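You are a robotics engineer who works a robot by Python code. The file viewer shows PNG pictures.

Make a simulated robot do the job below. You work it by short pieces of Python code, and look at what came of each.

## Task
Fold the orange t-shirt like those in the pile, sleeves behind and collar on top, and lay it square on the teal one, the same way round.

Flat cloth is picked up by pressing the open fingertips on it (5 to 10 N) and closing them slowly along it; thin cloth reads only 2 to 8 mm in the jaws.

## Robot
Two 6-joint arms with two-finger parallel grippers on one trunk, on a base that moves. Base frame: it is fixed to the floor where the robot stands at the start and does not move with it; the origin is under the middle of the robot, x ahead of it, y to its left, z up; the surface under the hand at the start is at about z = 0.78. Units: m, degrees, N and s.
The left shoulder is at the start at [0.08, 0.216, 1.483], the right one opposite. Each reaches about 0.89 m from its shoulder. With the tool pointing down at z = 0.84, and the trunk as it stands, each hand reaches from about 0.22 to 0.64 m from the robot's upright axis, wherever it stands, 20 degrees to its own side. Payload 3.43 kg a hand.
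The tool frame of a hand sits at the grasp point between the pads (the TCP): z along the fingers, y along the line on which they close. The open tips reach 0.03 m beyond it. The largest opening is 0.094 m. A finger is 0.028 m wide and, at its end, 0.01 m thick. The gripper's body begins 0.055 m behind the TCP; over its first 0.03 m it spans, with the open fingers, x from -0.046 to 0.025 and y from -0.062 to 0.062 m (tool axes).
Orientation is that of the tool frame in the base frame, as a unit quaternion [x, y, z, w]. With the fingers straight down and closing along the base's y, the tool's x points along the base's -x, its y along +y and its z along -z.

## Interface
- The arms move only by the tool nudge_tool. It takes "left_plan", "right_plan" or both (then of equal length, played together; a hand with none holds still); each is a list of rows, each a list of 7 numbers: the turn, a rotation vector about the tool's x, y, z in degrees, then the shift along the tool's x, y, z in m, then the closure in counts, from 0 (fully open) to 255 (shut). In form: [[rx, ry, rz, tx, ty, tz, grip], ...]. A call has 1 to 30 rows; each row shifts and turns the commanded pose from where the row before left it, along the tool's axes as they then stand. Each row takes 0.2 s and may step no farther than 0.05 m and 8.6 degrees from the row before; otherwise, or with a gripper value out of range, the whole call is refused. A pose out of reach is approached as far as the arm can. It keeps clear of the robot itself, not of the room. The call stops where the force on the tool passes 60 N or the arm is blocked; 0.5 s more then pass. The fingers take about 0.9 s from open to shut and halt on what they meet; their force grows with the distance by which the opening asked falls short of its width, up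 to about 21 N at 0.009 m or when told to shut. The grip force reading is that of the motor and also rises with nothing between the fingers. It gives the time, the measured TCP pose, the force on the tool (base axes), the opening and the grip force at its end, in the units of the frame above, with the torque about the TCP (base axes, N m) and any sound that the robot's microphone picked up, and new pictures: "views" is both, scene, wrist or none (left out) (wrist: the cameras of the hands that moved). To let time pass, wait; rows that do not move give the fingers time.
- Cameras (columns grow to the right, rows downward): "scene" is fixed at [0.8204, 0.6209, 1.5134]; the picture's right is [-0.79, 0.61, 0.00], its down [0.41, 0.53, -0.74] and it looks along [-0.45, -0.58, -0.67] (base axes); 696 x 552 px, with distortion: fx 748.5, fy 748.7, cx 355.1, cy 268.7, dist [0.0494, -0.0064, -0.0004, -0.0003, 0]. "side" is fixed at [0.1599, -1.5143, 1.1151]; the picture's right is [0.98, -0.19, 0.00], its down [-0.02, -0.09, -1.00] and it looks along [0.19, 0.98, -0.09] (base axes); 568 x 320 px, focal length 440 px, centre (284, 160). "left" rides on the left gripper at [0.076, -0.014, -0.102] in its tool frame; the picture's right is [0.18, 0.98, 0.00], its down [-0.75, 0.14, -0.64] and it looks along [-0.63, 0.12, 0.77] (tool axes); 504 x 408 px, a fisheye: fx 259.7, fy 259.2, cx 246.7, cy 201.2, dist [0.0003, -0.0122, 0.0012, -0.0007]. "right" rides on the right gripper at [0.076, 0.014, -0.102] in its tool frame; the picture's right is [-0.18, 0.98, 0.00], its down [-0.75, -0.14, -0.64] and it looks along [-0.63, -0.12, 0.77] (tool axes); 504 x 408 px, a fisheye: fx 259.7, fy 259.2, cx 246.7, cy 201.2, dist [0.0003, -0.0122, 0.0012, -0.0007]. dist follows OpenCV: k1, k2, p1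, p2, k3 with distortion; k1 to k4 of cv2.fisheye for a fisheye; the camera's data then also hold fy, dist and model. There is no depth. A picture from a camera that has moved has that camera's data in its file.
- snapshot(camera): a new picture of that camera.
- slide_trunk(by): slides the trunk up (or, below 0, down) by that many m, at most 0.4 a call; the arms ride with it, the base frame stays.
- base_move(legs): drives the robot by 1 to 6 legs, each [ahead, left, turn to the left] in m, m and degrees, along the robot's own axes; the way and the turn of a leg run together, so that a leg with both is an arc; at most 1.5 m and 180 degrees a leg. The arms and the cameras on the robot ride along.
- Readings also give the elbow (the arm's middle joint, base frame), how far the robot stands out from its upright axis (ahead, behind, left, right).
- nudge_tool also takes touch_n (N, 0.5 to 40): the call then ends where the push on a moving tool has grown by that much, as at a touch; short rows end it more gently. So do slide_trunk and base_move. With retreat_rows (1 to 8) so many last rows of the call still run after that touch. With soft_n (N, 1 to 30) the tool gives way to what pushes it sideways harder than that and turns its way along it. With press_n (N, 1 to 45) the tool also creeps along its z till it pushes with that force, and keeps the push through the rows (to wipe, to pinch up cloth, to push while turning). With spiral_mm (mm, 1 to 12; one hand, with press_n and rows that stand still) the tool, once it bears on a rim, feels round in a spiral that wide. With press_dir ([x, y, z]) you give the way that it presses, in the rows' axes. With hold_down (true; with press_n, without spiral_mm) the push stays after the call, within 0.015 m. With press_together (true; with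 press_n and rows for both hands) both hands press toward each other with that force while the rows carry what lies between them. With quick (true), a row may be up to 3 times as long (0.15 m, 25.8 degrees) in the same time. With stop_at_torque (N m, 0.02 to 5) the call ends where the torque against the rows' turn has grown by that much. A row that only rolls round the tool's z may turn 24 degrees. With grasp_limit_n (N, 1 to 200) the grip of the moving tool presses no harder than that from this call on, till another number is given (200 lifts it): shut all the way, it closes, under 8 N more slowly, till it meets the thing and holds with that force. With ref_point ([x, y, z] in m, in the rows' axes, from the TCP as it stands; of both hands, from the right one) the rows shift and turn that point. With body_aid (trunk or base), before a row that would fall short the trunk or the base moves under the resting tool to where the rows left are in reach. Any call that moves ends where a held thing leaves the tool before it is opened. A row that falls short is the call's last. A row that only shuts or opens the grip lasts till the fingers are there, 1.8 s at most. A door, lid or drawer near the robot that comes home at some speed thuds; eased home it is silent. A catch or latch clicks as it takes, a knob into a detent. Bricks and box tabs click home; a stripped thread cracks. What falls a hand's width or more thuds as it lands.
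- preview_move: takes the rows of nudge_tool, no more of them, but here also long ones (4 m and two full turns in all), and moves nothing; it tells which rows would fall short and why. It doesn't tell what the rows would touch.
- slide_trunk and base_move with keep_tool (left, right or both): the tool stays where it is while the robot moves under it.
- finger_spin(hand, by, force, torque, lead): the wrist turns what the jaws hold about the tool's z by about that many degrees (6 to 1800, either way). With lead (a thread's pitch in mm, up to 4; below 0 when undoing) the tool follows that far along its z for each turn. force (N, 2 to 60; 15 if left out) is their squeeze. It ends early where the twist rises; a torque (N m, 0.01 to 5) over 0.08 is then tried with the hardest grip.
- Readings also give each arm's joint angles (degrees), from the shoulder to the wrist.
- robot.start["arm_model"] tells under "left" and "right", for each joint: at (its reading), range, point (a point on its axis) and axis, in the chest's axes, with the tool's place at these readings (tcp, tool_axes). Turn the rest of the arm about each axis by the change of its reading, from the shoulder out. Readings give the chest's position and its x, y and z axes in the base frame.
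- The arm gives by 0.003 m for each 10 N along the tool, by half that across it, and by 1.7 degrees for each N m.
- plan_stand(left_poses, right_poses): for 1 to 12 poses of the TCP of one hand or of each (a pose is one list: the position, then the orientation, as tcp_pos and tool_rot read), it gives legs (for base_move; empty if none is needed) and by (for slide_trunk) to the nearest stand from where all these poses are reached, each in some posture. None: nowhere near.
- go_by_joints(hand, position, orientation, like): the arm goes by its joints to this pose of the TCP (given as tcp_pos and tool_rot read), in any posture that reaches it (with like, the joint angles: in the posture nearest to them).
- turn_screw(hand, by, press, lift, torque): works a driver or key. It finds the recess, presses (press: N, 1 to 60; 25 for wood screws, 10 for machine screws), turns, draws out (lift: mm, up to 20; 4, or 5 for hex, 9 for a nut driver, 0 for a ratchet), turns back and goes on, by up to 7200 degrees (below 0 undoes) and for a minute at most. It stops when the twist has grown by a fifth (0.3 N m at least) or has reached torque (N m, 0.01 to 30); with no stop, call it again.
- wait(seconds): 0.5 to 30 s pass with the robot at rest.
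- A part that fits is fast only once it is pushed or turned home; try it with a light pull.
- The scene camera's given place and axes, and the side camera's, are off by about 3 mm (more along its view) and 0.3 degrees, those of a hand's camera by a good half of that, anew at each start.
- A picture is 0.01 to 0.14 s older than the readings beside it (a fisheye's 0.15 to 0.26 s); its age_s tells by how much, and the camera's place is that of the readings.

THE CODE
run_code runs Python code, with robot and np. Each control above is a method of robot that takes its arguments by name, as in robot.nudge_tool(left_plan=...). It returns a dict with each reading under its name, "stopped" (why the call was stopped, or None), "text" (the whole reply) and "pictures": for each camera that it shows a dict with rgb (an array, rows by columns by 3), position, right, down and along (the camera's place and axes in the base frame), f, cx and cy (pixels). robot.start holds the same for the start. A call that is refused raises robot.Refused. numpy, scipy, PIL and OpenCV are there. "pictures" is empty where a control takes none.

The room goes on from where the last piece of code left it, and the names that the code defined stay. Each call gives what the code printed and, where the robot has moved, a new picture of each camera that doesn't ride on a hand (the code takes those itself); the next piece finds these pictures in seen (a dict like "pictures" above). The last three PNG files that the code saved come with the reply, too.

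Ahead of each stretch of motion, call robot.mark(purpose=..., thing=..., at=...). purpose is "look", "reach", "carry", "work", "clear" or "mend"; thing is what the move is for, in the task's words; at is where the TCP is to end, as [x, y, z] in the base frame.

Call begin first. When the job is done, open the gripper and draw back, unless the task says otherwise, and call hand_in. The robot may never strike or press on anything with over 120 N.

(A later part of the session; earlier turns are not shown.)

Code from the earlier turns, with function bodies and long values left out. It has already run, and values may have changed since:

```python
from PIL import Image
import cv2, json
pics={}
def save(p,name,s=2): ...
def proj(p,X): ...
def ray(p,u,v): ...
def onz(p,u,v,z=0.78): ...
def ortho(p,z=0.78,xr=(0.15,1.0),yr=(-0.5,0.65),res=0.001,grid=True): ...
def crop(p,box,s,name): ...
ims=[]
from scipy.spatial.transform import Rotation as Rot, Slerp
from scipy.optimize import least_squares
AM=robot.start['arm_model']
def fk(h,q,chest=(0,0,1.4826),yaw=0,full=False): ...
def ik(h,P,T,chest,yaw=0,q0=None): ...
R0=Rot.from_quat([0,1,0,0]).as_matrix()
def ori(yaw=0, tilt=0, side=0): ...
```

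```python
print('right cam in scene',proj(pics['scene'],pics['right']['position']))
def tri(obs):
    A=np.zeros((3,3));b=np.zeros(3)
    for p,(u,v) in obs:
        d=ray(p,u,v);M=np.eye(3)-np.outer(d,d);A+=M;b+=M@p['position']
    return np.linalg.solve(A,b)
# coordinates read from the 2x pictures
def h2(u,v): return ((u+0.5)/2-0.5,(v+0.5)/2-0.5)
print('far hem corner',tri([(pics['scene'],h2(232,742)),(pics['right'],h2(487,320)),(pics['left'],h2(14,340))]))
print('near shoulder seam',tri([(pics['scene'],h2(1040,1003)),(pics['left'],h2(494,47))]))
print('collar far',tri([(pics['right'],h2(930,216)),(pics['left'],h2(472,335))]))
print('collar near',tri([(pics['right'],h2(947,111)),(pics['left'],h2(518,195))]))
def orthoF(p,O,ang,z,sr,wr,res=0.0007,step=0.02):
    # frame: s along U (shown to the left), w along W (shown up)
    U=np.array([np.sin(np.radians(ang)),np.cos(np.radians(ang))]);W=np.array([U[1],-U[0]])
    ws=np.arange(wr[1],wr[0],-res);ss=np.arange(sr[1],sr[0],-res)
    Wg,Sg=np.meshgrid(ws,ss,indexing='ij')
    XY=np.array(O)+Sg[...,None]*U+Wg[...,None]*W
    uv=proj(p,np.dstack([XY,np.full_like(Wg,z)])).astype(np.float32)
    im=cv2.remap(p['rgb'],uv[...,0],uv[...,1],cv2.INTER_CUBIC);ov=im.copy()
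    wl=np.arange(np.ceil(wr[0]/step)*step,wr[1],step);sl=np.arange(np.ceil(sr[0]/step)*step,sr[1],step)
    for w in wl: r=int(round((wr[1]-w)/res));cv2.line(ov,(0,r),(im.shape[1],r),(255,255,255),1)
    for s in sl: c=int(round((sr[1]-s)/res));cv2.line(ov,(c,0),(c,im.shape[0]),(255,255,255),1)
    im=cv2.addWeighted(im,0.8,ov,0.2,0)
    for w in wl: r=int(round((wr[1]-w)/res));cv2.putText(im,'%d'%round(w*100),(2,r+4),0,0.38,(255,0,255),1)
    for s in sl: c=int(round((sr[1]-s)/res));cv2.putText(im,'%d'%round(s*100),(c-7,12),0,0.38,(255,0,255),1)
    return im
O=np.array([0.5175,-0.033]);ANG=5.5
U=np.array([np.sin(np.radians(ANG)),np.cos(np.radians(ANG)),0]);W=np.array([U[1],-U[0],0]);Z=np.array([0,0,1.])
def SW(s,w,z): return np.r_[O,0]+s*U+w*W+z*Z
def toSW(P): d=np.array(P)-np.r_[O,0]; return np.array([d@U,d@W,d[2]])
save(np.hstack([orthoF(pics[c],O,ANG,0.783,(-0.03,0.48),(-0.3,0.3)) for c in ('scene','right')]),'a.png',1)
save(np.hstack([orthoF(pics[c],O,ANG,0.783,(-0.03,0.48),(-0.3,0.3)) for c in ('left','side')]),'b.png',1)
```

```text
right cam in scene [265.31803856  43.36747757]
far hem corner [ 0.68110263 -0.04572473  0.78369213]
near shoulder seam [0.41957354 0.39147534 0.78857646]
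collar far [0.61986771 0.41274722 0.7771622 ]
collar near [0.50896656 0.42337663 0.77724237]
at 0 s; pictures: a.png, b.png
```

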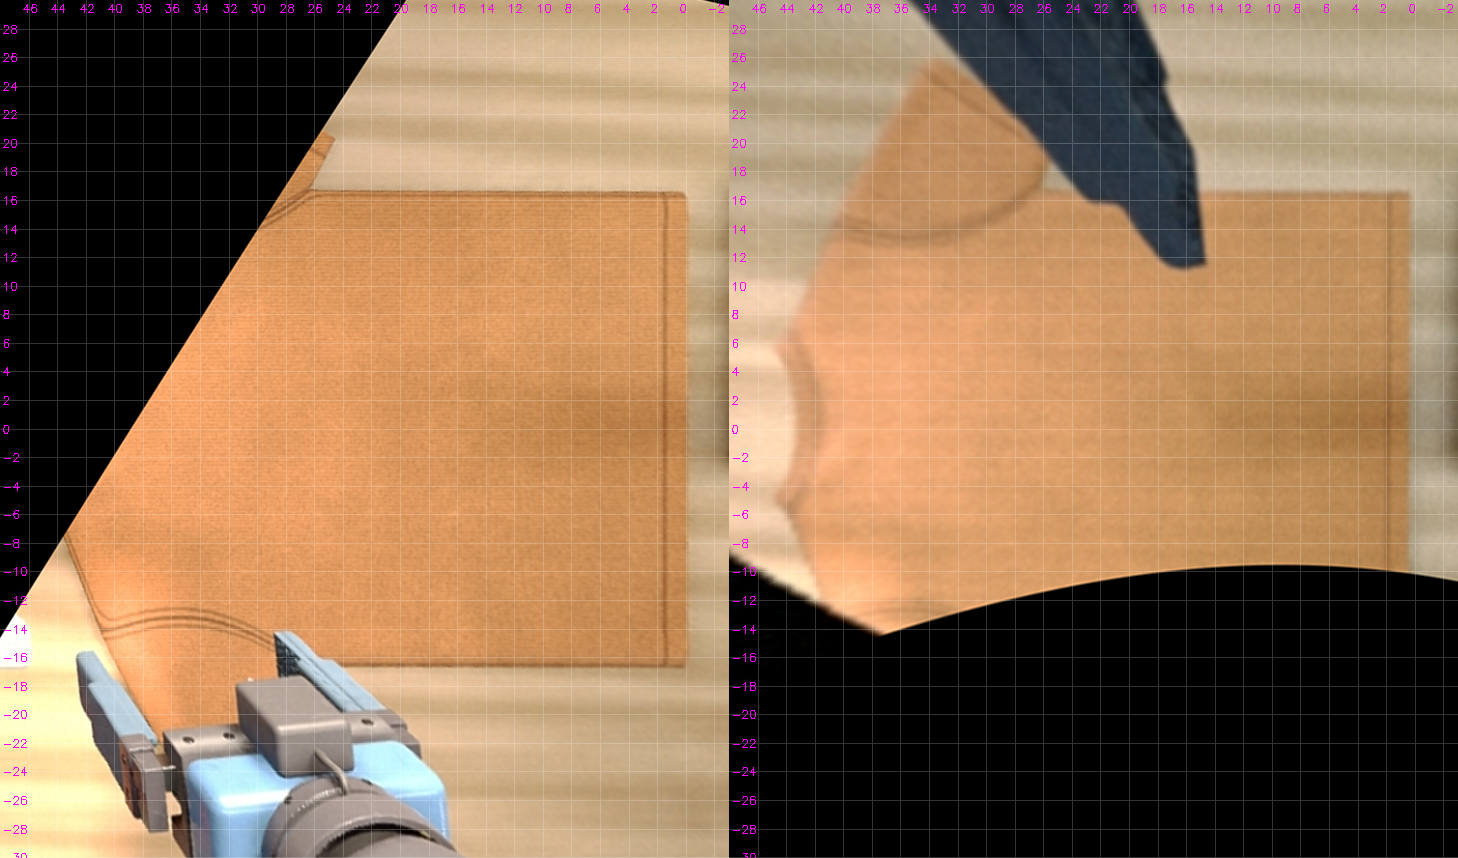

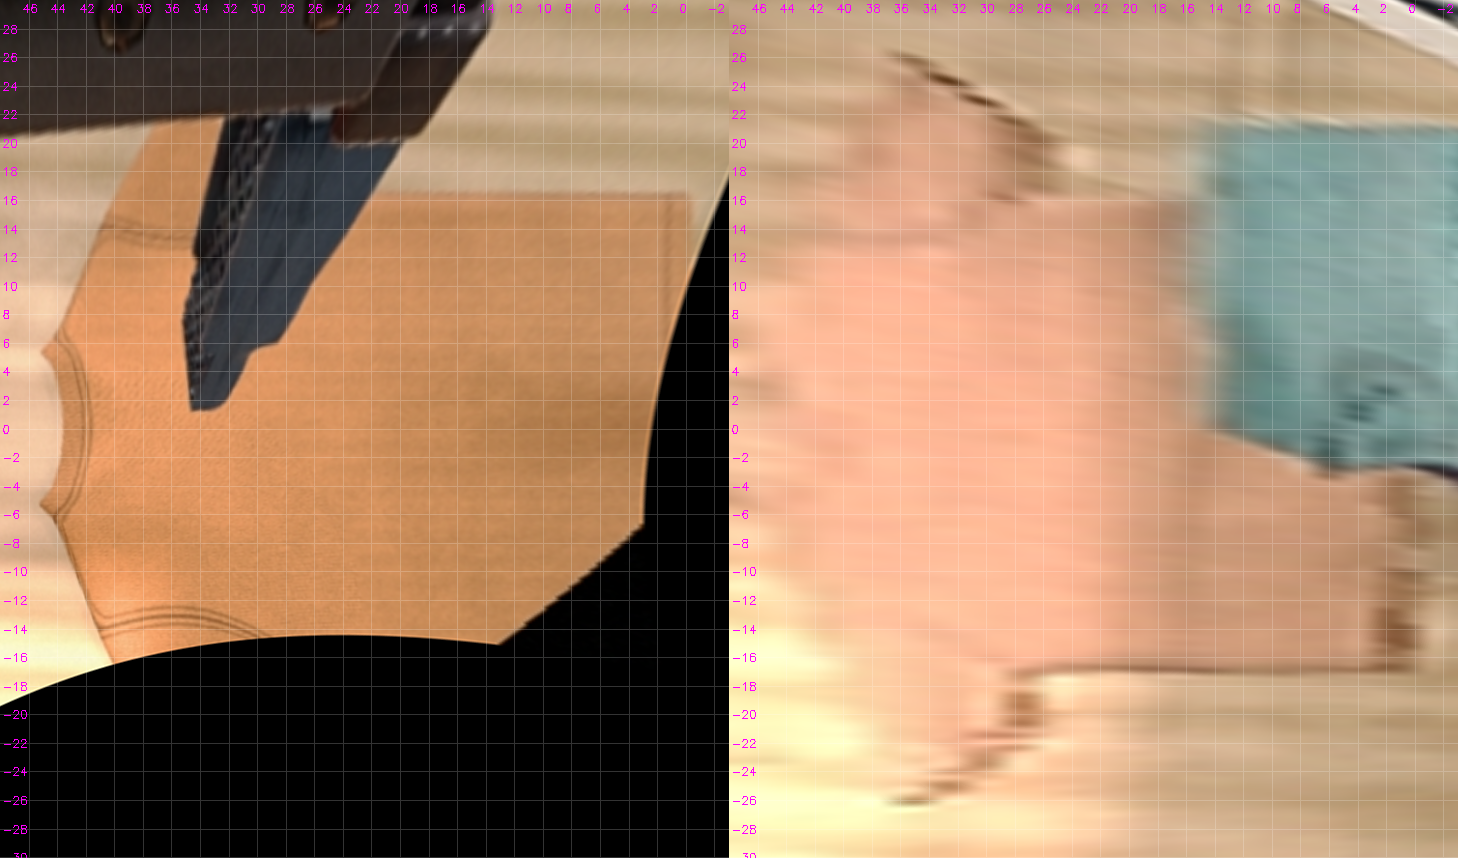

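```python
state=dict(robot.start)
def upd(r):
    for k,v in r.items():
        if k!='pictures': state[k]=v
    return r
def cur(h): return np.array(state[h+'_tcp_pos'],float),Rot.from_quat(state[h+'_tool_rot']).as_matrix()
def cnt(wd): return float(np.clip(255*(1-wd/0.094),0,255))
def rows(h,poses,start=None):
    P,T=cur(h) if start is None else start; out=[]
    for p,t,g in poses:
        out.append([float(x) for x in np.r_[Rot.from_matrix(T.T@t).as_rotvec(degrees=True),T.T@(p-P),g]]); P,T=p,t
    return out
def ease(n): 
    x=np.arange(1,n+1)/n; return 0.5*x+0.5*(0.5-0.5*np.cos(np.pi*x))
def seg(a,b,n,lift=0.0,e=True):
    sl=Slerp([0,1],Rot.from_matrix([a[1],b[1]])); xs=ease(n) if e else np.arange(1,n+1)/n
    return [(a[0]+(b[0]-a[0])*x+Z*lift*np.sin(np.pi*x),sl(min(x,1)).as_matrix(),a[2]+(b[2]-a[2])*x) for x in xs]
def rU(a): return Rot.from_rotvec(-W*0+U*np.radians(-a)).as_matrix()   # a>0: fingers point further ahead (+W)
def rW(a): return Rot.from_rotvec(W*np.radians(a)).as_matrix()         # a>0: fingers point toward +U
def tcp_from(pt,T,off=(0,0,0.03)): return pt-T@np.array(off)
def show(r):
    upd(r)
    print('stopped:',r['stopped'],'t',r.get('clock'),'chest',state['chest position'])
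    for h in ('left','right'):
        P,T=cur(h); print(h,'tcp',P,'tipSW',toSW(P+0.03*T[:,2]).round(4),'F',state[h+'_contact_force'],'w',state[h+'_gripper_width'],'gf',state[h+'_grasp_force'],'q',state[h+'_joint angles'])
def chk(h,poses,chest,yaw=0,q0=None,every=1):
    q=q0
    for i,(p,t,g) in enumerate(poses):
        q,e=ik(h,p,t,np.array(chest),yaw,q)
        if i%every==0 or e>0.5 or i==len(poses)-1:
            el=fk(h,q,np.array(chest),yaw,True)[2][3]
            print(h,i,q.round(0).tolist(),'err %.1f'%e,'elbow',el.round(2))
TP=ori(-ANG); TR=ori(90-ANG)
print((rU(30)@TP)[:,2],(rW(30)@TP)[:,2])
ZT=0.782
def arc(s0,w0,s1,w1,hgt,z1,T0,a0,a1,n,g,off=(0,0,0.03),z0=ZT):
    out=[]
    for x in ease(n):
        th=np.pi*x; c=(1-np.cos(th))/2
        T=rU(a0+(a1-a0)*x)@T0
        out.append((tcp_from(SW(s0+(s1-s0)*c,w0+(w1-w0)*c,z0+(z1-z0)*c+hgt*np.sin(th)),T,off),T,g))
    return out
for cz in (1.36,1.32):
    print(cz)
    chk('left',arc(0.322,-0.213,0.322,0.02,0.09,0.797,TP,20,-15,12,255),(0,0,cz),every=3)
    chk('right',arc(0.022,-0.128,0.022,-0.056,0.03,0.795,TR,0,-18,12,255),(0,0,cz),every=3)
```

```text
[ 0.4976981  -0.04792288 -0.8660254 ] [ 0.04792288  0.4976981  -0.8660254 ]
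1.36
left 0 [28.0, -23.0, 0.0, 121.0, 10.0, -83.0, -34.0] err 0.0 elbow [-0.02  0.16  1.01]
left 3 [19.0, -10.0, 0.0, 124.0, 4.0, -104.0, -23.0] err 0.0 elbow [0.05 0.21 1.  ]
left 6 [11.0, 13.0, 0.0, 101.0, -0.0, -115.0, -16.0] err 1.6 elbow [0.2  0.24 1.02]
left 9 [7.0, 29.0, 0.0, 67.0, -2.0, -107.0, -13.0] err 0.0 elbow [0.29 0.24 1.06]
left 11 [7.0, 35.0, 0.0, 50.0, -3.0, -100.0, -12.0] err 0.0 elbow [0.32 0.24 1.09]
right 0 [-34.0, 4.0, 0.0, 96.0, 1.0, -101.0, -50.0] err 0.0 elbow [ 0.13 -0.18  1.  ]
right 3 [-32.0, 9.0, 0.0, 94.0, 3.0, -107.0, -52.0] err 0.0 elbow [ 0.16 -0.17  1.01]
right 6 [-27.0, 16.0, 0.0, 85.0, 6.0, -111.0, -56.0] err 0.0 elbow [ 0.2  -0.15  1.02]
right 9 [-25.0, 22.0, 0.0, 73.0, 8.0, -109.0, -58.0] err 0.0 elbow [ 0.23 -0.14  1.04]
right 11 [-24.0, 24.0, 0.0, 68.0, 9.0, -108.0, -59.0] err 0.0 elbow [ 0.25 -0.14  1.04]
1.32
left 0 [28.0, -23.0, 0.0, 128.0, 10.0, -90.0, -32.0] err 0.0 elbow [-0.01  0.17  0.97]
left 3 [19.0, -8.0, 0.0, 129.0, 4.0, -112.0, -23.0] err 0.0 elbow [0.07 0.21 0.96]
left 4 [16.0, -1.0, 0.0, 124.0, 3.0, -115.0, -20.0] err 12.3 elbow [0.11 0.22 0.96]
left 5 [13.0, 5.0, 0.0, 115.0, 1.0, -115.0, -18.0] err 26.8 elbow [0.15 0.23 0.96]
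left 6 [11.0, 13.0, 0.0, 105.0, -0.0, -115.0, -16.0] err 30.4 elbow [0.2  0.24 0.98]
left 7 [9.0, 20.0, 0.0, 93.0, -1.0, -115.0, -15.0] err 23.4 elbow [0.24 0.24 0.99]
left 8 [8.0, 26.0, 0.0, 82.0, -2.0, -115.0, -14.0] err 9.6 elbow [0.27 0.24 1.01]
left 9 [7.0, 30.0, 0.0, 73.0, -3.0, -114.0, -14.0] err 0.0 elbow [0.29 0.24 1.02]
left 11 [7.0, 34.0, 0.0, 60.0, -3.0, -108.0, -13.0] err 0.0 elbow [0.31 0.24 1.04]
right 0 [-34.0, 5.0, 0.0, 102.0, 1.0, -108.0, -50.0] err 0.0 elbow [ 0.14 -0.18  0.96]
right 3 [-32.0, 10.0, 0.0, 100.0, 3.0, -114.0, -52.0] err 0.0 elbow [ 0.16 -0.17  0.97]
right 4 [-30.0, 12.0, 0.0, 98.0, 5.0, -115.0, -53.0] err 3.6 elbow [ 0.18 -0.16  0.97]
right 5 [-29.0, 14.0, 0.0, 94.0, 6.0, -115.0, -54.0] err 8.9 elbow [ 0.19 -0.16  0.98]
right 6 [-27.0, 17.0, 0.0, 90.0, 7.0, -115.0, -55.0] err 11.1 elbow [ 0.2  -0.15  0.98]
right 7 [-26.0, 19.0, 0.0, 86.0, 7.0, -115.0, -56.0] err 10.4 elbow [ 0.22 -0.15  0.99]
right 8 [-25.0, 21.0, 0.0, 82.0, 8.0, -115.0, -57.0] err 7.8 elbow [ 0.23 -0.15  1.  ]
right 9 [-25.0, 22.0, 0.0, 79.0, 9.0, -115.0, -57.0] err 4.5 elbow [ 0.24 -0.14  1.  ]
right 10 [-24.0, 23.0, 0.0, 77.0, 9.0, -115.0, -57.0] err 1.4 elbow [ 0.24 -0.14  1.  ]
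right 11 [-24.0, 24.0, 0.0, 75.0, 10.0, -115.0, -58.0] err 0.0 elbow [ 0.24 -0.14  1.  ]
at 0 s; pictures: none, as the robot has not moved
```

```python
TL1=rU(25)@TP
CO=(0.012,0,0.03)   # lower corner of a tip when the hand leans ahead
preL=(tcp_from(SW(0.322,-0.225,0.805),TL1,CO),TL1,cnt(0.04))
preR=(tcp_from(SW(0.018,-0.145,0.805),TR),TR,cnt(0.032))
robot.mark(purpose='reach',thing='near sleeve and hem corner of the orange t-shirt',at=preL[0].round(3).tolist())
show(robot.slide_trunk(by=-0.11))
L=seg((*cur('left'),0),preL,13); R=seg((*cur('right'),0),preR,13)
rl,rr=rows('left',L),rows('right',R)
print(np.abs(np.array(rr)[:,:3]).max(), np.linalg.norm(np.array(rr)[:,:3],axis=1).max())
pv=robot.preview_move(left_plan=rl,right_plan=rr); print(pv['text'])
```

```text
stopped: None t 1.9 chest [0.0, 0.0001, 1.3721]
left tcp [0.4935 0.4045 0.8826] tipSW [ 0.4332 -0.0658  0.8526] F [-0.3, -0.4, 0.5] w 0.0939 gf 0.1 q [24.6, 16.6, 0.0, 89.4, 0.0, -106.1, -24.5]
right tcp [ 0.5317 -0.0113  0.9605] tipSW [0.023  0.0121 0.9305] F [1.0, -0.5, -0.2] w 0.0939 gf 0.1 q [-24.4, 26.1, 0.0, 89.2, 0.0, -115.3, 24.3]
8.342674740787396 8.342674740787396
left hand would fall short: row 10, 11, 12, 13 (row 10: the arm would meet the robot's body; short by 0.006 m and 1.0 degrees; no clear posture reaches the last pose from here; it does with the base 0.0 m ahead and 0.1 to the left; it does with the tool turned by [1.0, 15.0, 0.0] degrees about the base axes; with body_aid the robot looks for a place from which the rows are in reach)
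at 2 s; pictures: scene, side
```

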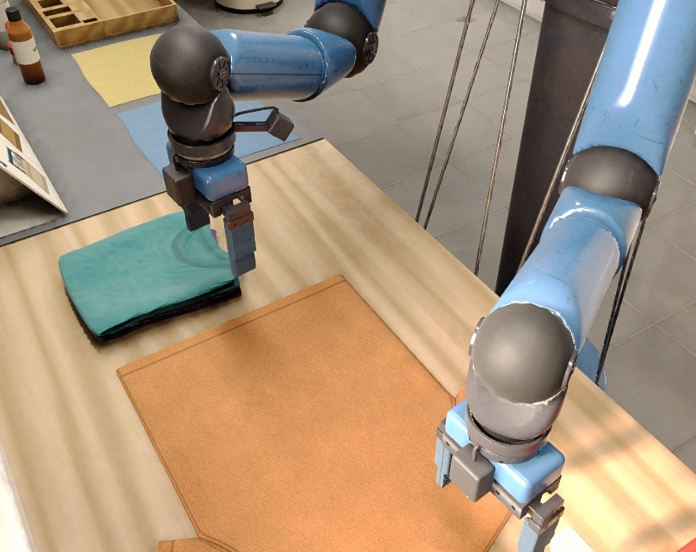

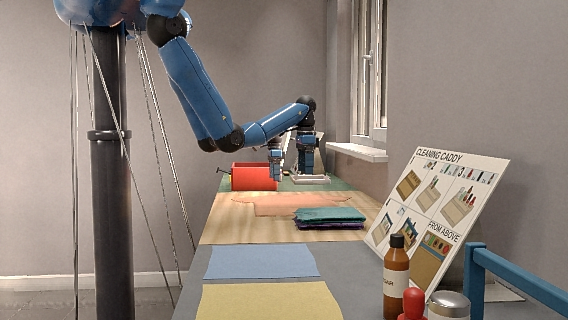

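```python
TLr=ori(-90-ANG)
preL=(tcp_from(SW(0.328,-0.226,0.805),TLr),TLr,cnt(0.036))
L=seg((*cur('left'),0),preL,15); R=seg((*cur('right'),0),preR,15)
rl,rr=rows('left',L),rows('right',R)
pv=robot.preview_move(left_plan=rl,right_plan=rr); print(pv['text'])
chk('left',L,(0,0,1.372),every=5)
if 'short' not in pv['text'] or 'no row' in pv['text']:
    robot.mark(purpose='reach',thing='near sleeve and hem corner of the orange t-shirt',at=preL[0].round(3).tolist())
    r=robot.nudge_tool(left_plan=rl,right_plan=rr,views='wrist'); show(r)
    print(preL[0],preR[0])
    def snap(*cs):
        for c in cs: pics[c]=robot.snapshot(camera=c)['pictures'][c]
    snap('left','right')
    save(np.hstack([pics['left']['rgb'],pics['right']['rgb']]),'a.png',1.5)
    save(np.hstack([orthoF(pics['left'],O,ANG,0.783,(0.22,0.42),(-0.3,-0.1),0.0003,0.01),orthoF(pics['right'],O,ANG,0.783,(-0.06,0.14),(-0.24,-0.04),0.0003,0.01)[:667]]),'b.png',1)
```

```text
every row is in reach
left 0 [24.0, 15.0, 0.0, 91.0, -0.0, -106.0, -28.0] err 0.0 elbow [0.2  0.27 1.03]
left 5 [24.0, 5.0, 0.0, 102.0, -0.0, -107.0, -60.0] err 0.0 elbow [0.14 0.24 1.01]
left 10 [23.0, -8.0, 0.0, 112.0, -0.0, -104.0, -98.0] err 0.0 elbow [0.07 0.21 1.01]
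left 14 [22.0, -14.0, 0.0, 116.0, -0.0, -102.0, -118.0] err 0.0 elbow [0.03 0.19 1.01]
stopped: None t 5.5 chest [0.0003, 0.0002, 1.3721]
left tcp [0.3238 0.315  0.8344] tipSW [ 0.3279 -0.2262  0.8044] F [2.4, 0.3, 0.1] w 0.0352 gf 0.0 q [22.1, -14.6, 0.0, 116.2, -0.2, -101.5, -117.8]
right tcp [ 0.3755 -0.0015  0.8338] tipSW [ 0.0177 -0.1444  0.8038] F [1.0, 1.0, 0.1] w 0.0312 gf 0.0 q [-35.9, 1.4, 0.0, 100.3, 0.0, -101.7, -48.5]
[0.32397787 0.31515109 0.835     ] [ 0.37489277 -0.00118523  0.835     ]
at 6 s; pictures: scene, side, a.png, b.png
```

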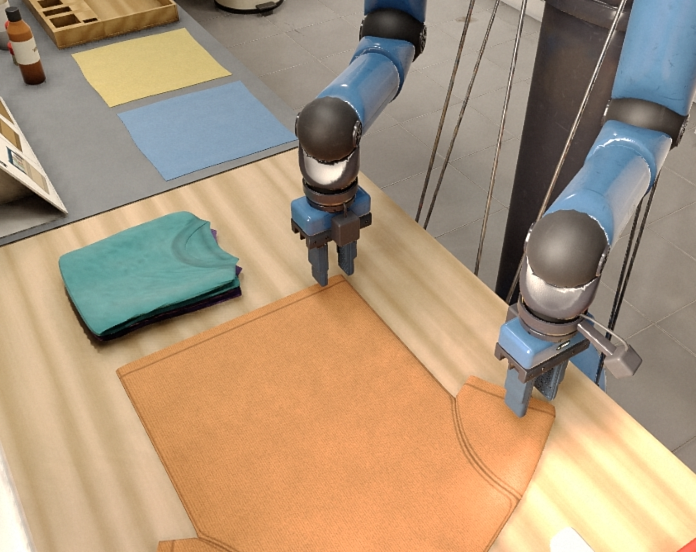

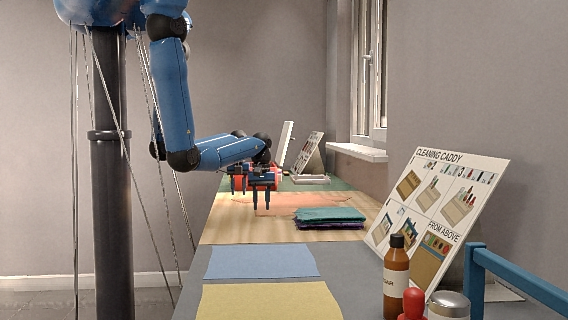

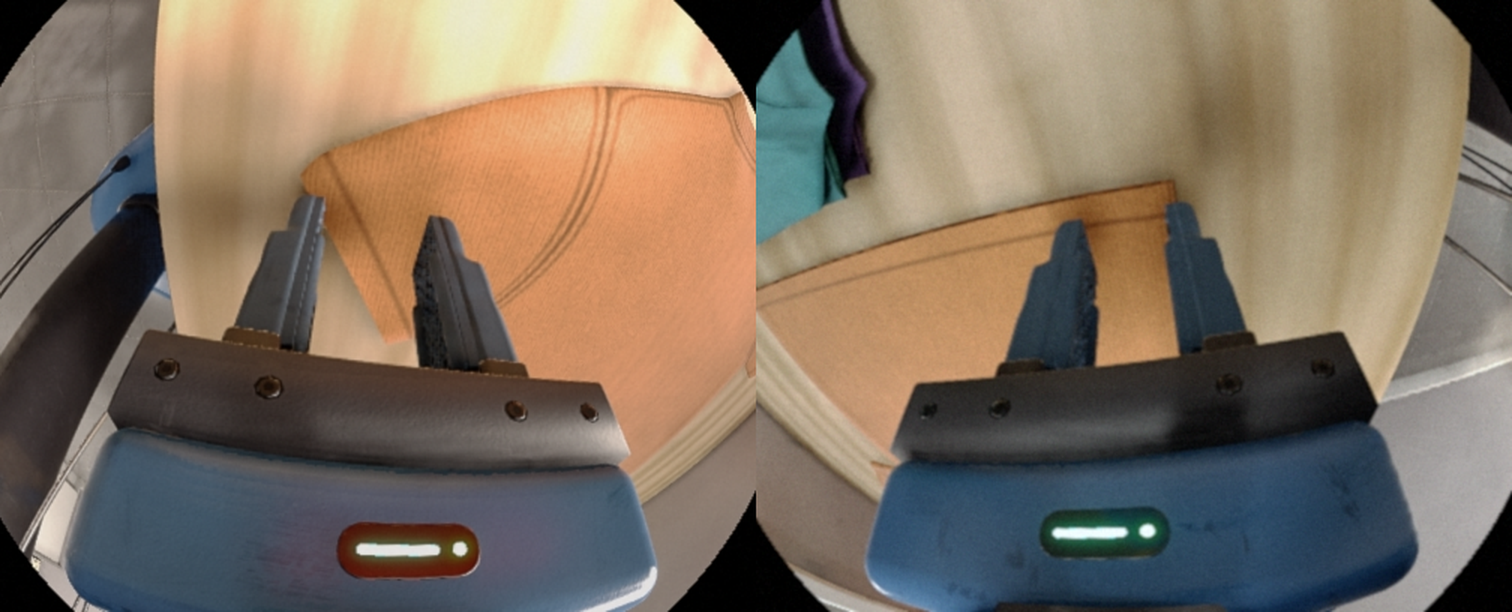

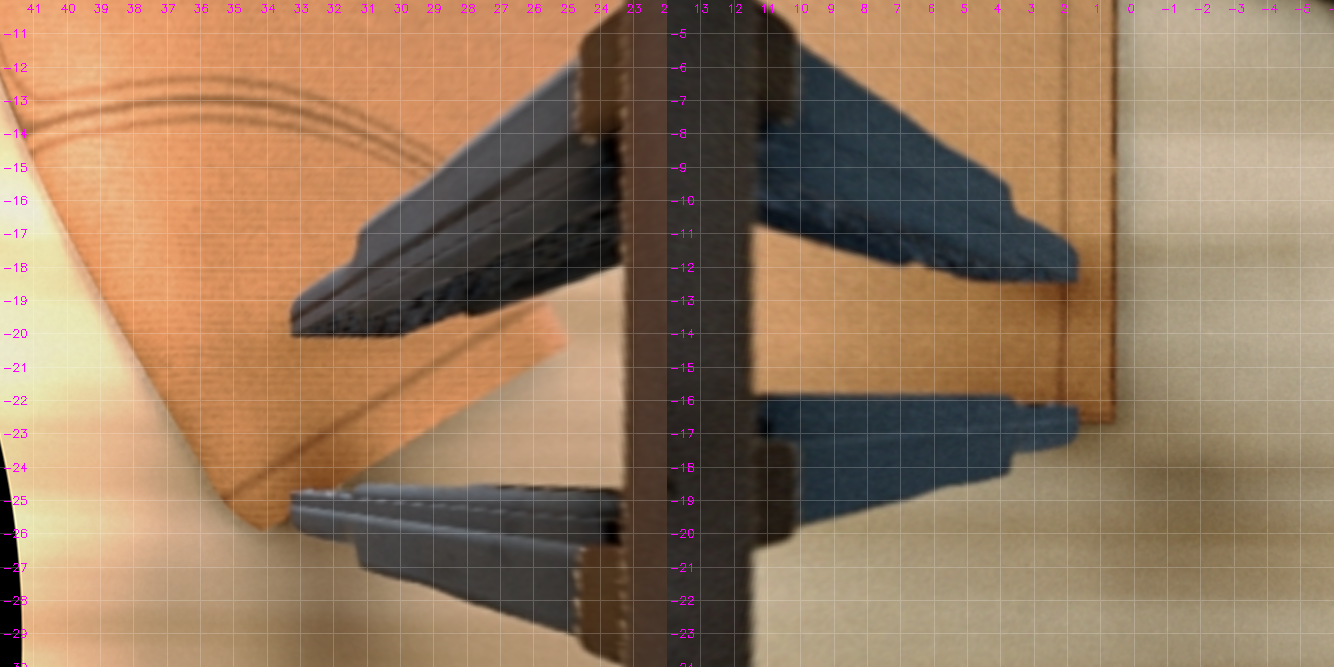

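```python
gL,gR=cnt(0.036),cnt(0.032)
aL=(tcp_from(SW(0.329,-0.225,0.792),TLr),TLr,gL); aR=(tcp_from(SW(0.020,-0.1445,0.792),TR),TR,gR)
L=seg((*cur('left'),gL),aL,2)+[aL]*3; R=seg((*cur('right'),gR),aR,2)+[aR]*3
robot.mark(purpose='reach',thing='near sleeve and hem corner of the orange t-shirt',at=(aL[0]-0.01*Z).round(3).tolist())
r=robot.nudge_tool(left_plan=rows('left',L),right_plan=rows('right',R),press_n=7,views='wrist'); show(r); print(r['text'])
snap('left','right')
save(np.hstack([pics['left']['rgb'],pics['right']['rgb']]),'a.png',1.5)
```

```text
stopped: None t 7.0 chest [-0.0002, 0.0001, 1.3722]
left tcp [0.325  0.3155 0.8167] tipSW [ 0.3284 -0.2251  0.7867] F [-1.3, -0.3, 0.4] w 0.0352 gf 0.1 q [22.2, -14.4, 0.0, 112.8, 0.0, -98.6, -117.4]
right tcp [3.751e-01 7.000e-04 8.122e-01] tipSW [ 0.0199 -0.1449  0.7822] F [-0.9, 0.0, 6.0] w 0.031 gf 0.0 q [-36.3, 1.4, 0.0, 96.4, -0.1, -97.7, -48.1]
clock: 7.0
left_tcp_pos: [0.325, 0.3155, 0.8167]
left_tool_rot: [0.738, 0.674, -0.002, -0.001]
left_contact_force: [-1.3, -0.3, 0.4]
left_mean force: [-0.97, -0.31, 0.52]
left_moment: [0.2, -0.07, 0.07]
left_gripper_width: 0.0352
left_grasp_force: 0.1
left_joint angles: [22.2, -14.4, 0.0, 112.8, 0.0, -98.6, -117.4]
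left_elbow: [0.03, 0.195, 1.012]
right_tcp_pos: [0.3751, 0.0007, 0.8122]
right_tool_rot: [-0.672, 0.741, -0.001, 0.001]
right_contact_force: [-0.9, 0.0, 6.0]
right_mean force: [0.15, -0.03, 2.62]
right_moment: [-0.09, 0.14, 0.06]
right_gripper_width: 0.031
right_grasp_force: 0.0
right_joint angles: [-36.3, 1.4, 0.0, 96.4, -0.1, -97.7, -48.1]
right_elbow: [0.117, -0.188, 1.011]
left joints allow a turn about the tool's z of: [50.0, -290.0]
right joints allow a turn about the tool's z of: [220.0, -120.0]
trunk travel left (down, up): [-0.704, 0.136]
robot x, y, heading: [0.0024, -0.0011, 0.1]
stands out: [0.43, 0.33, 0.42, 0.31]
chest position: [-0.0002, 0.0001, 1.3722]
chest axes: [[1.0, 0.0, 0.0002], [0.0, 1.0, -0.0001], [-0.0002, 0.0001, 1.0]]
at 7 s; pictures: scene, side, a.png
```

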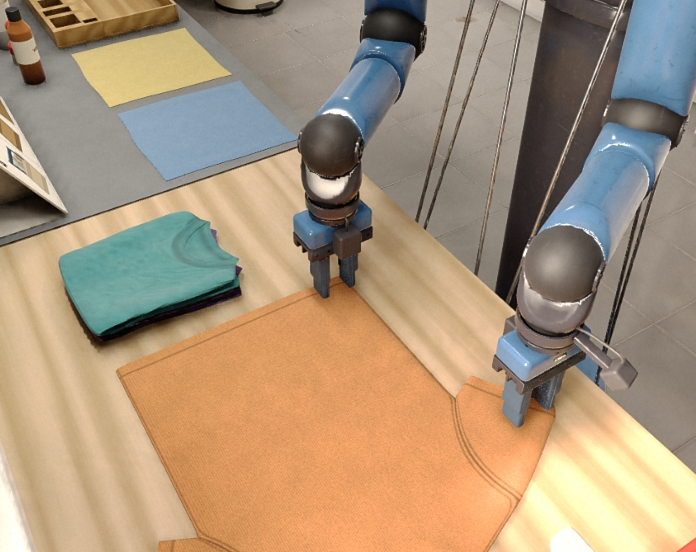

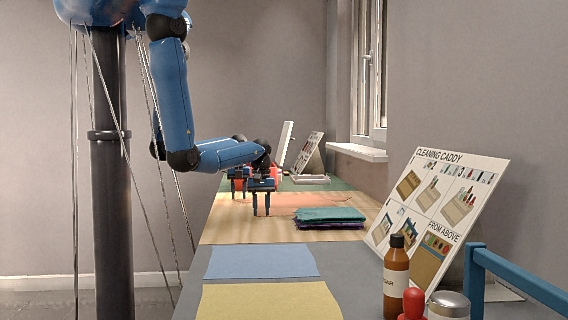

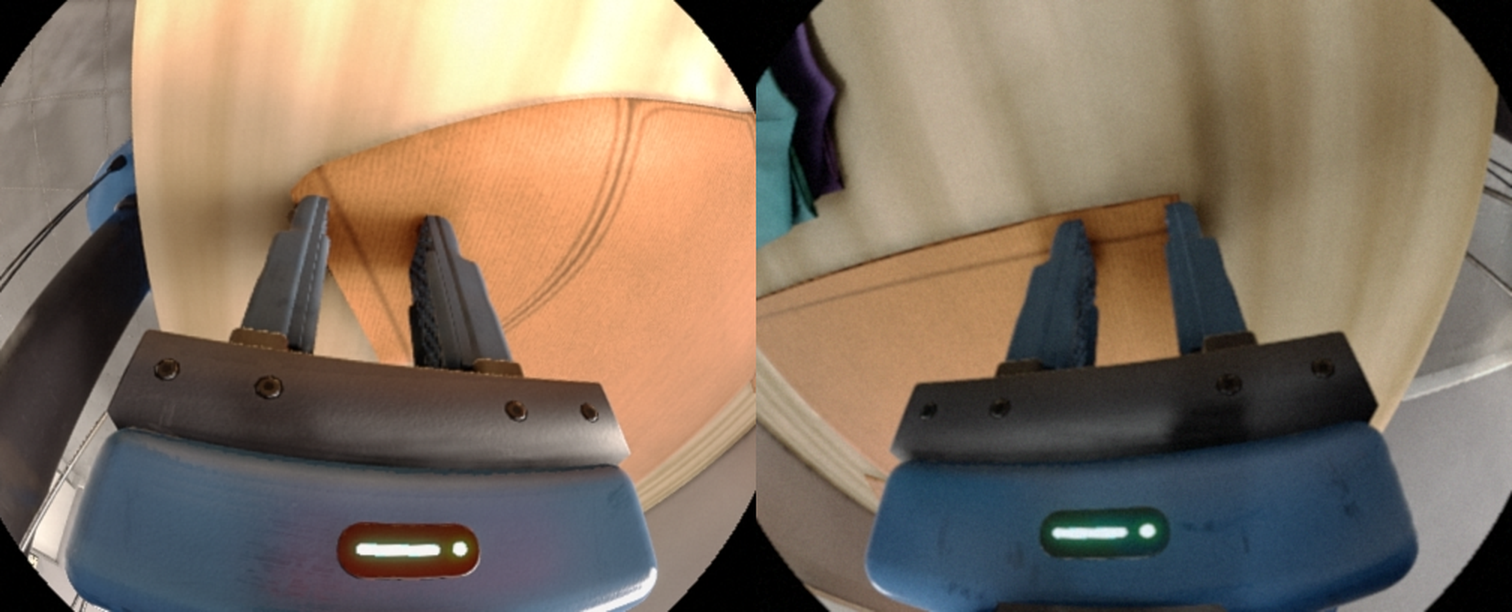

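```python
def pinch_rows(h,w0,dirv,frac=0.5,n=7,pre=4,post=3,wend=0.004):
    P,T=cur(h); out=[(P,T,cnt(w0))]*pre
    for i in range(1,n+2):
        wd=w0*(1-min(i,n)/n); sh=(w0-wend)*frac*np.clip((i-1)/n,0,1)
        out.append((P+dirv*sh,T,cnt(wd)))
    out+= [out[-1]]*post
    return out
L=pinch_rows('left',0.036,W); R=pinch_rows('right',0.032,W)
robot.mark(purpose='work',thing='pinch the near sleeve and hem corner of the orange t-shirt',at=L[-1][0].round(3).tolist())
r=robot.nudge_tool(left_plan=rows('left',L),right_plan=rows('right',R),press_n=7,views='wrist'); show(r)
snap('left','right')
save(np.hstack([pics['left']['rgb'],pics['right']['rgb']]),'a.png',1.5)
crop(pics['left'],(150,80,380,250),4,'b.png');crop(pics['right'],(130,80,360,250),4,'c.png')
```

```text
stopped: None t 10.7 chest [-0.0017, -0.0004, 1.3721]
left tcp [0.34   0.3141 0.8125] tipSW [ 0.3285 -0.21    0.7825] F [-3.5, 0.9, 5.1] w 0.0055 gf 3.2 q [20.6, -12.2, 0.0, 110.0, -0.1, -98.1, -115.9]
right tcp [ 0.3874 -0.      0.8122] tipSW [ 0.0202 -0.1326  0.7822] F [-2.7, -0.6, 7.0] w 0.0062 gf 2.8 q [-35.2, 3.2, 0.0, 94.2, -0.3, -97.6, -49.6]
at 11 s; pictures: scene, side, a.png, b.png, c.png
```

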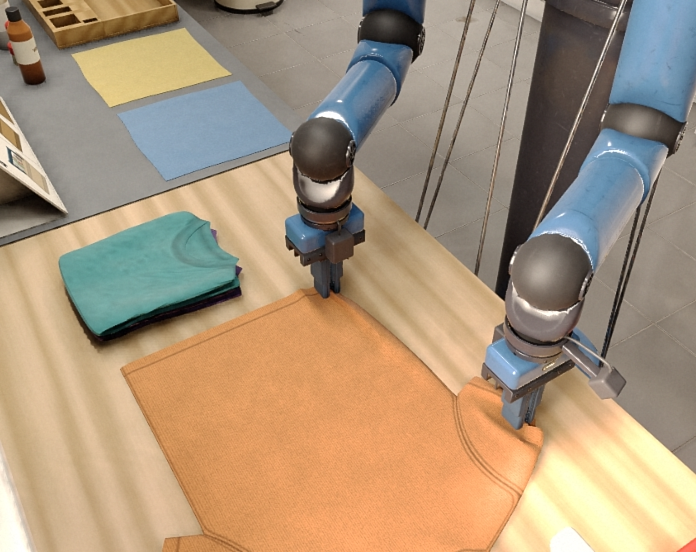

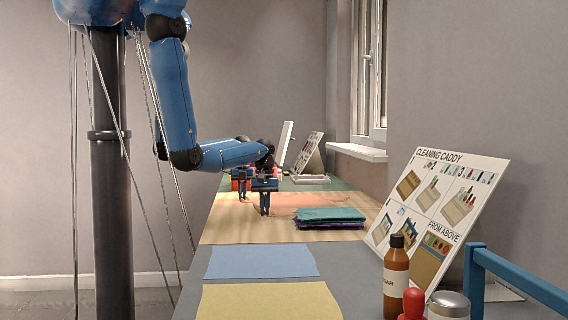

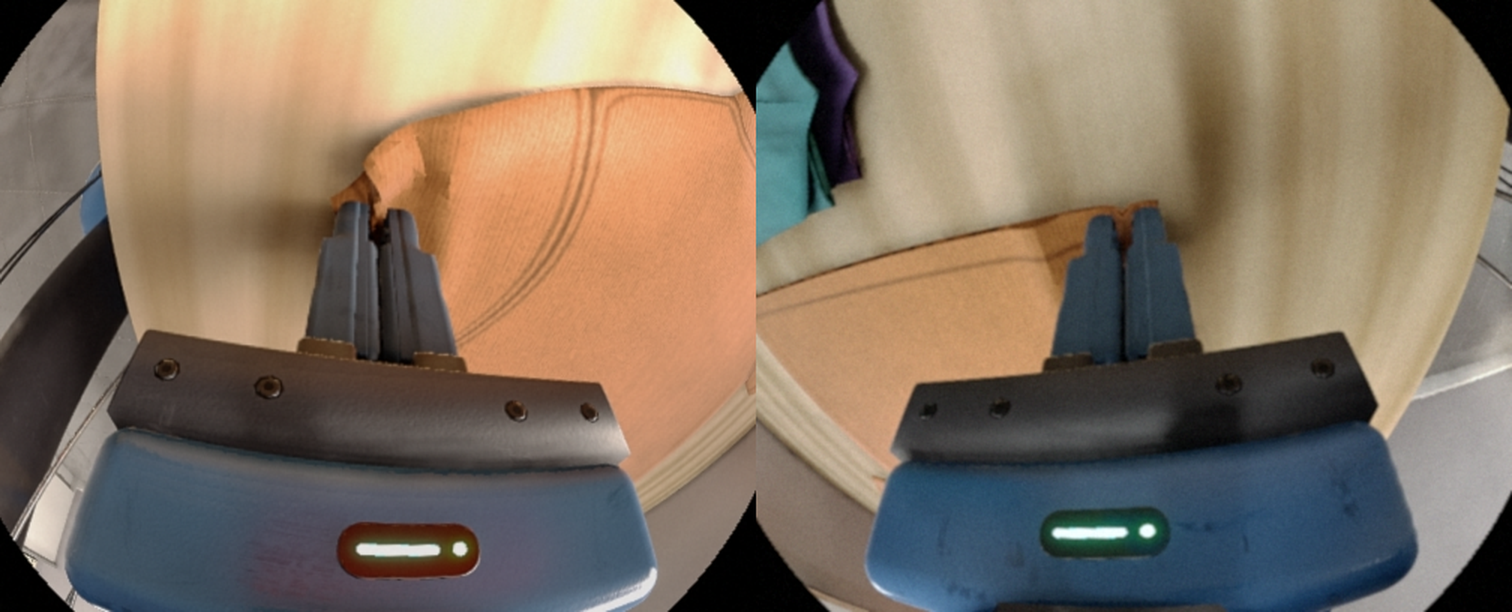

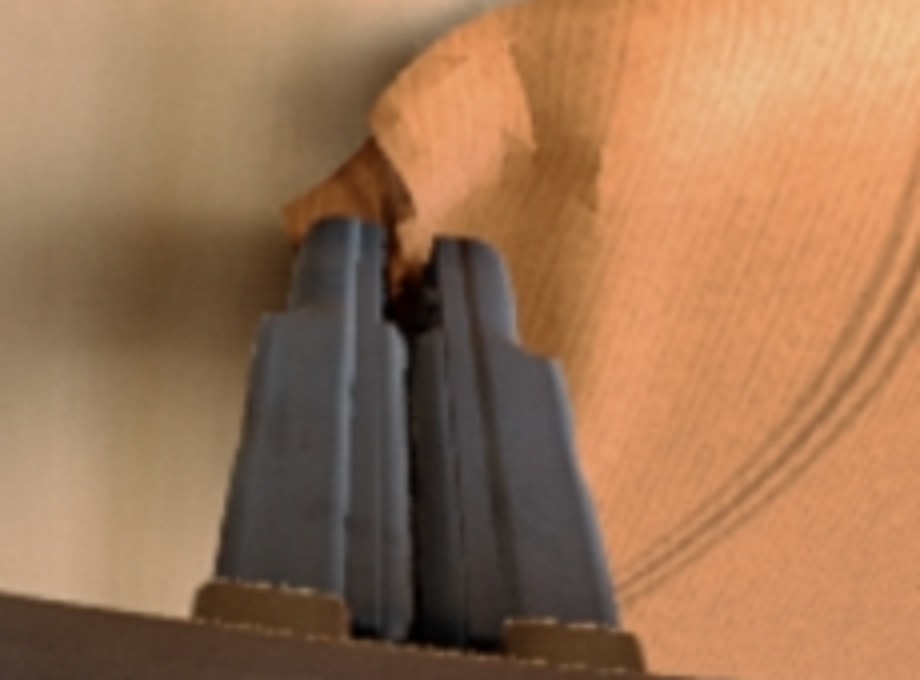

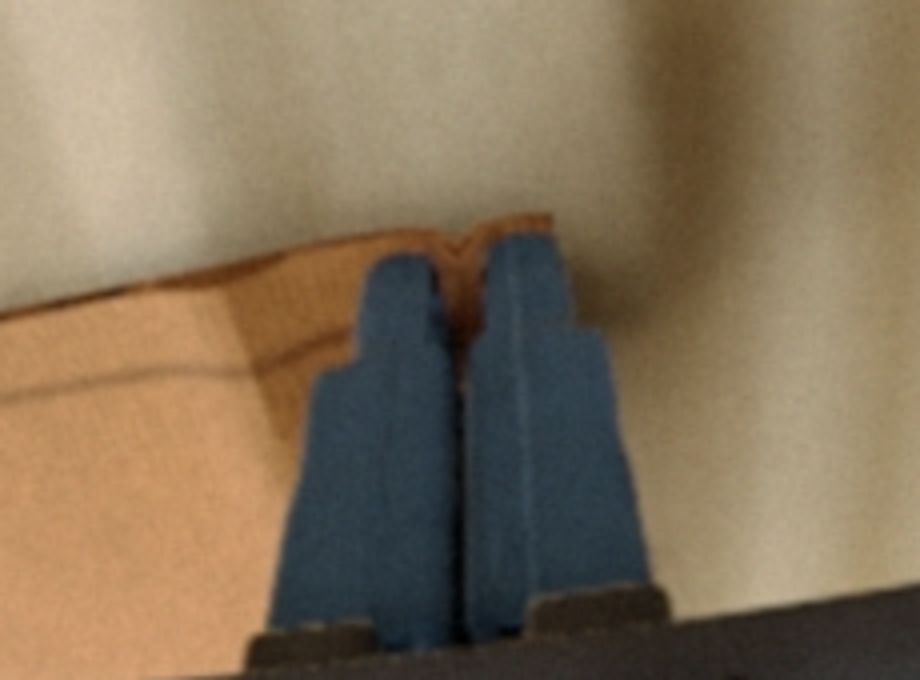

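```python
r=robot.snapshot(camera='scene'); print(r['text']); pics['scene']=r['pictures']['scene']
save(orthoF(pics['scene'],O,ANG,0.783,(-0.03,0.48),(-0.3,0.3),0.0006),'a.png',1)
```

```text
taken
at 11 s; pictures: a.png
```

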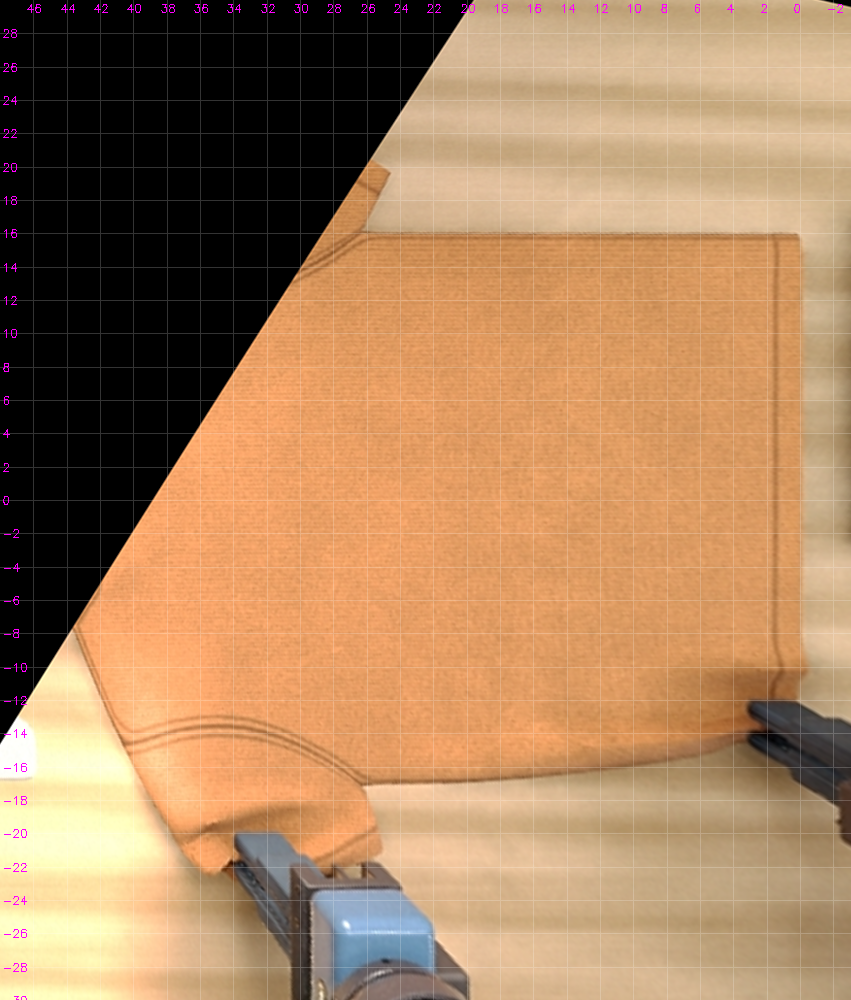

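```python
L=arc(0.3285,-0.210,0.3285,0.014,0.088,0.80,TLr,0,-14,15,255)
R=arc(0.020,-0.1326,0.020,-0.062,0.028,0.797,TR,0,-18,15,255)
rl,rr=rows('left',L),rows('right',R)
pv=robot.preview_move(left_plan=rl,right_plan=rr); print(pv['text'])
if pv['text'].startswith('every'):
    robot.mark(purpose='work',thing='fold the near side of the orange t-shirt over its back',at=L[-1][0].round(3).tolist())
    r=robot.nudge_tool(left_plan=rl,right_plan=rr,views='none'); show(r)
    snap('left','right','scene')
    save(np.hstack([pics['left']['rgb'],pics['right']['rgb']]),'a.png',1.5)
    save(orthoF(pics['scene'],O,ANG,0.785,(-0.03,0.48),(-0.25,0.25),0.0006),'b.png',1)
```

```text
left hand would fall short: row 6, 7 (row 6: joint 5 at its end (1 is at the shoulder); short by 0.02 m and 1.0 degrees; another posture of the arm reaches the last pose; with body_aid the robot looks for a place from which the rows are in reach)
at 11 s; pictures: scene, side
```

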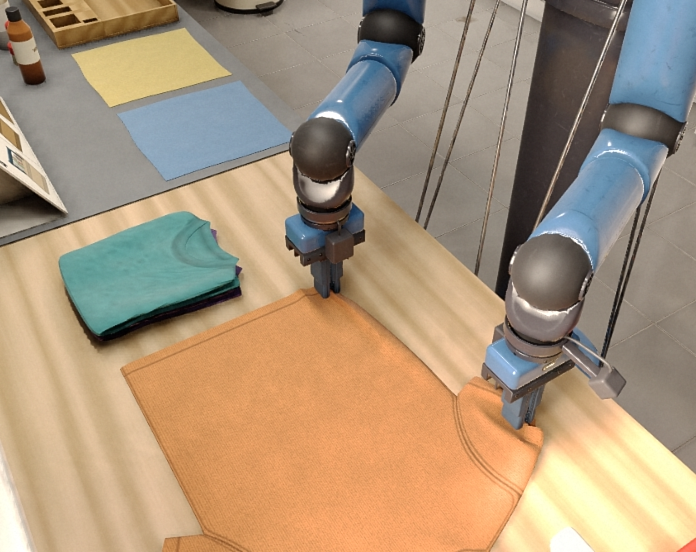

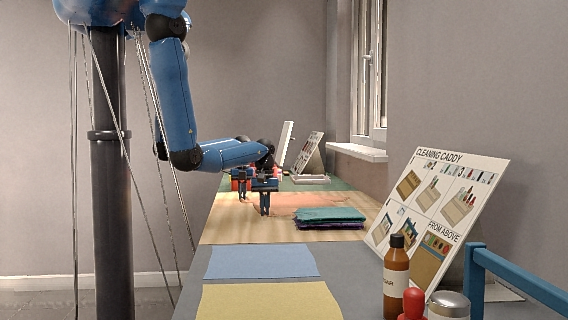

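```python
def arcf(s0,w0,s1,w1,hgt,z1,T0,af,n,g,off=(0,0,0.03),z0=ZT):
    out=[]
    for x in ease(n):
        th=np.pi*x; c=(1-np.cos(th))/2
        T=rU(af(x))@T0
        out.append((tcp_from(SW(s0+(s1-s0)*c,w0+(w1-w0)*c,z0+(z1-z0)*c+hgt*np.sin(th)),T,off),T,g))
    return out
L=arcf(0.3285,-0.210,0.3285,0.014,0.085,0.80,TLr,lambda x:np.interp(x,[0,0.3,0.5,0.7,1],[0,3,2,-4,-16]),15,255)
rl,rr=rows('left',L),rows('right',R)
pv=robot.preview_move(left_plan=rl,right_plan=rr); print(pv['text'])
if pv['text'].startswith('every'):
    robot.mark(purpose='work',thing='fold the near side of the orange t-shirt over its back',at=L[-1][0].round(3).tolist())
    r=robot.nudge_tool(left_plan=rl,right_plan=rr,views='none'); show(r)
    snap('left','right','scene')
    save(np.hstack([pics['left']['rgb'],pics['right']['rgb']]),'a.png',1.5)
    save(orthoF(pics['scene'],O,ANG,0.785,(-0.03,0.48),(-0.25,0.25),0.0006),'b.png',1)
```

```text
every row is in reach
stopped: None t 14.3 chest [0.0002, 0.0001, 1.3721]
left tcp [0.5723 0.2918 0.8265] tipSW [0.3283 0.0154 0.7976] F [1.5, -1.4, 1.7] w 0.0037 gf 20.2 q [7.5, 35.6, 0.0, 47.5, -3.1, -98.4, -103.1]
right tcp [ 0.4688 -0.0086  0.8223] tipSW [ 0.0197 -0.0601  0.7938] F [1.0, -0.3, 1.4] w 0.0059 gf 1.8 q [-23.9, 23.2, 0.0, 66.9, 9.2, -105.8, -59.2]
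at 16 s; pictures: scene, side, a.png, b.png
```

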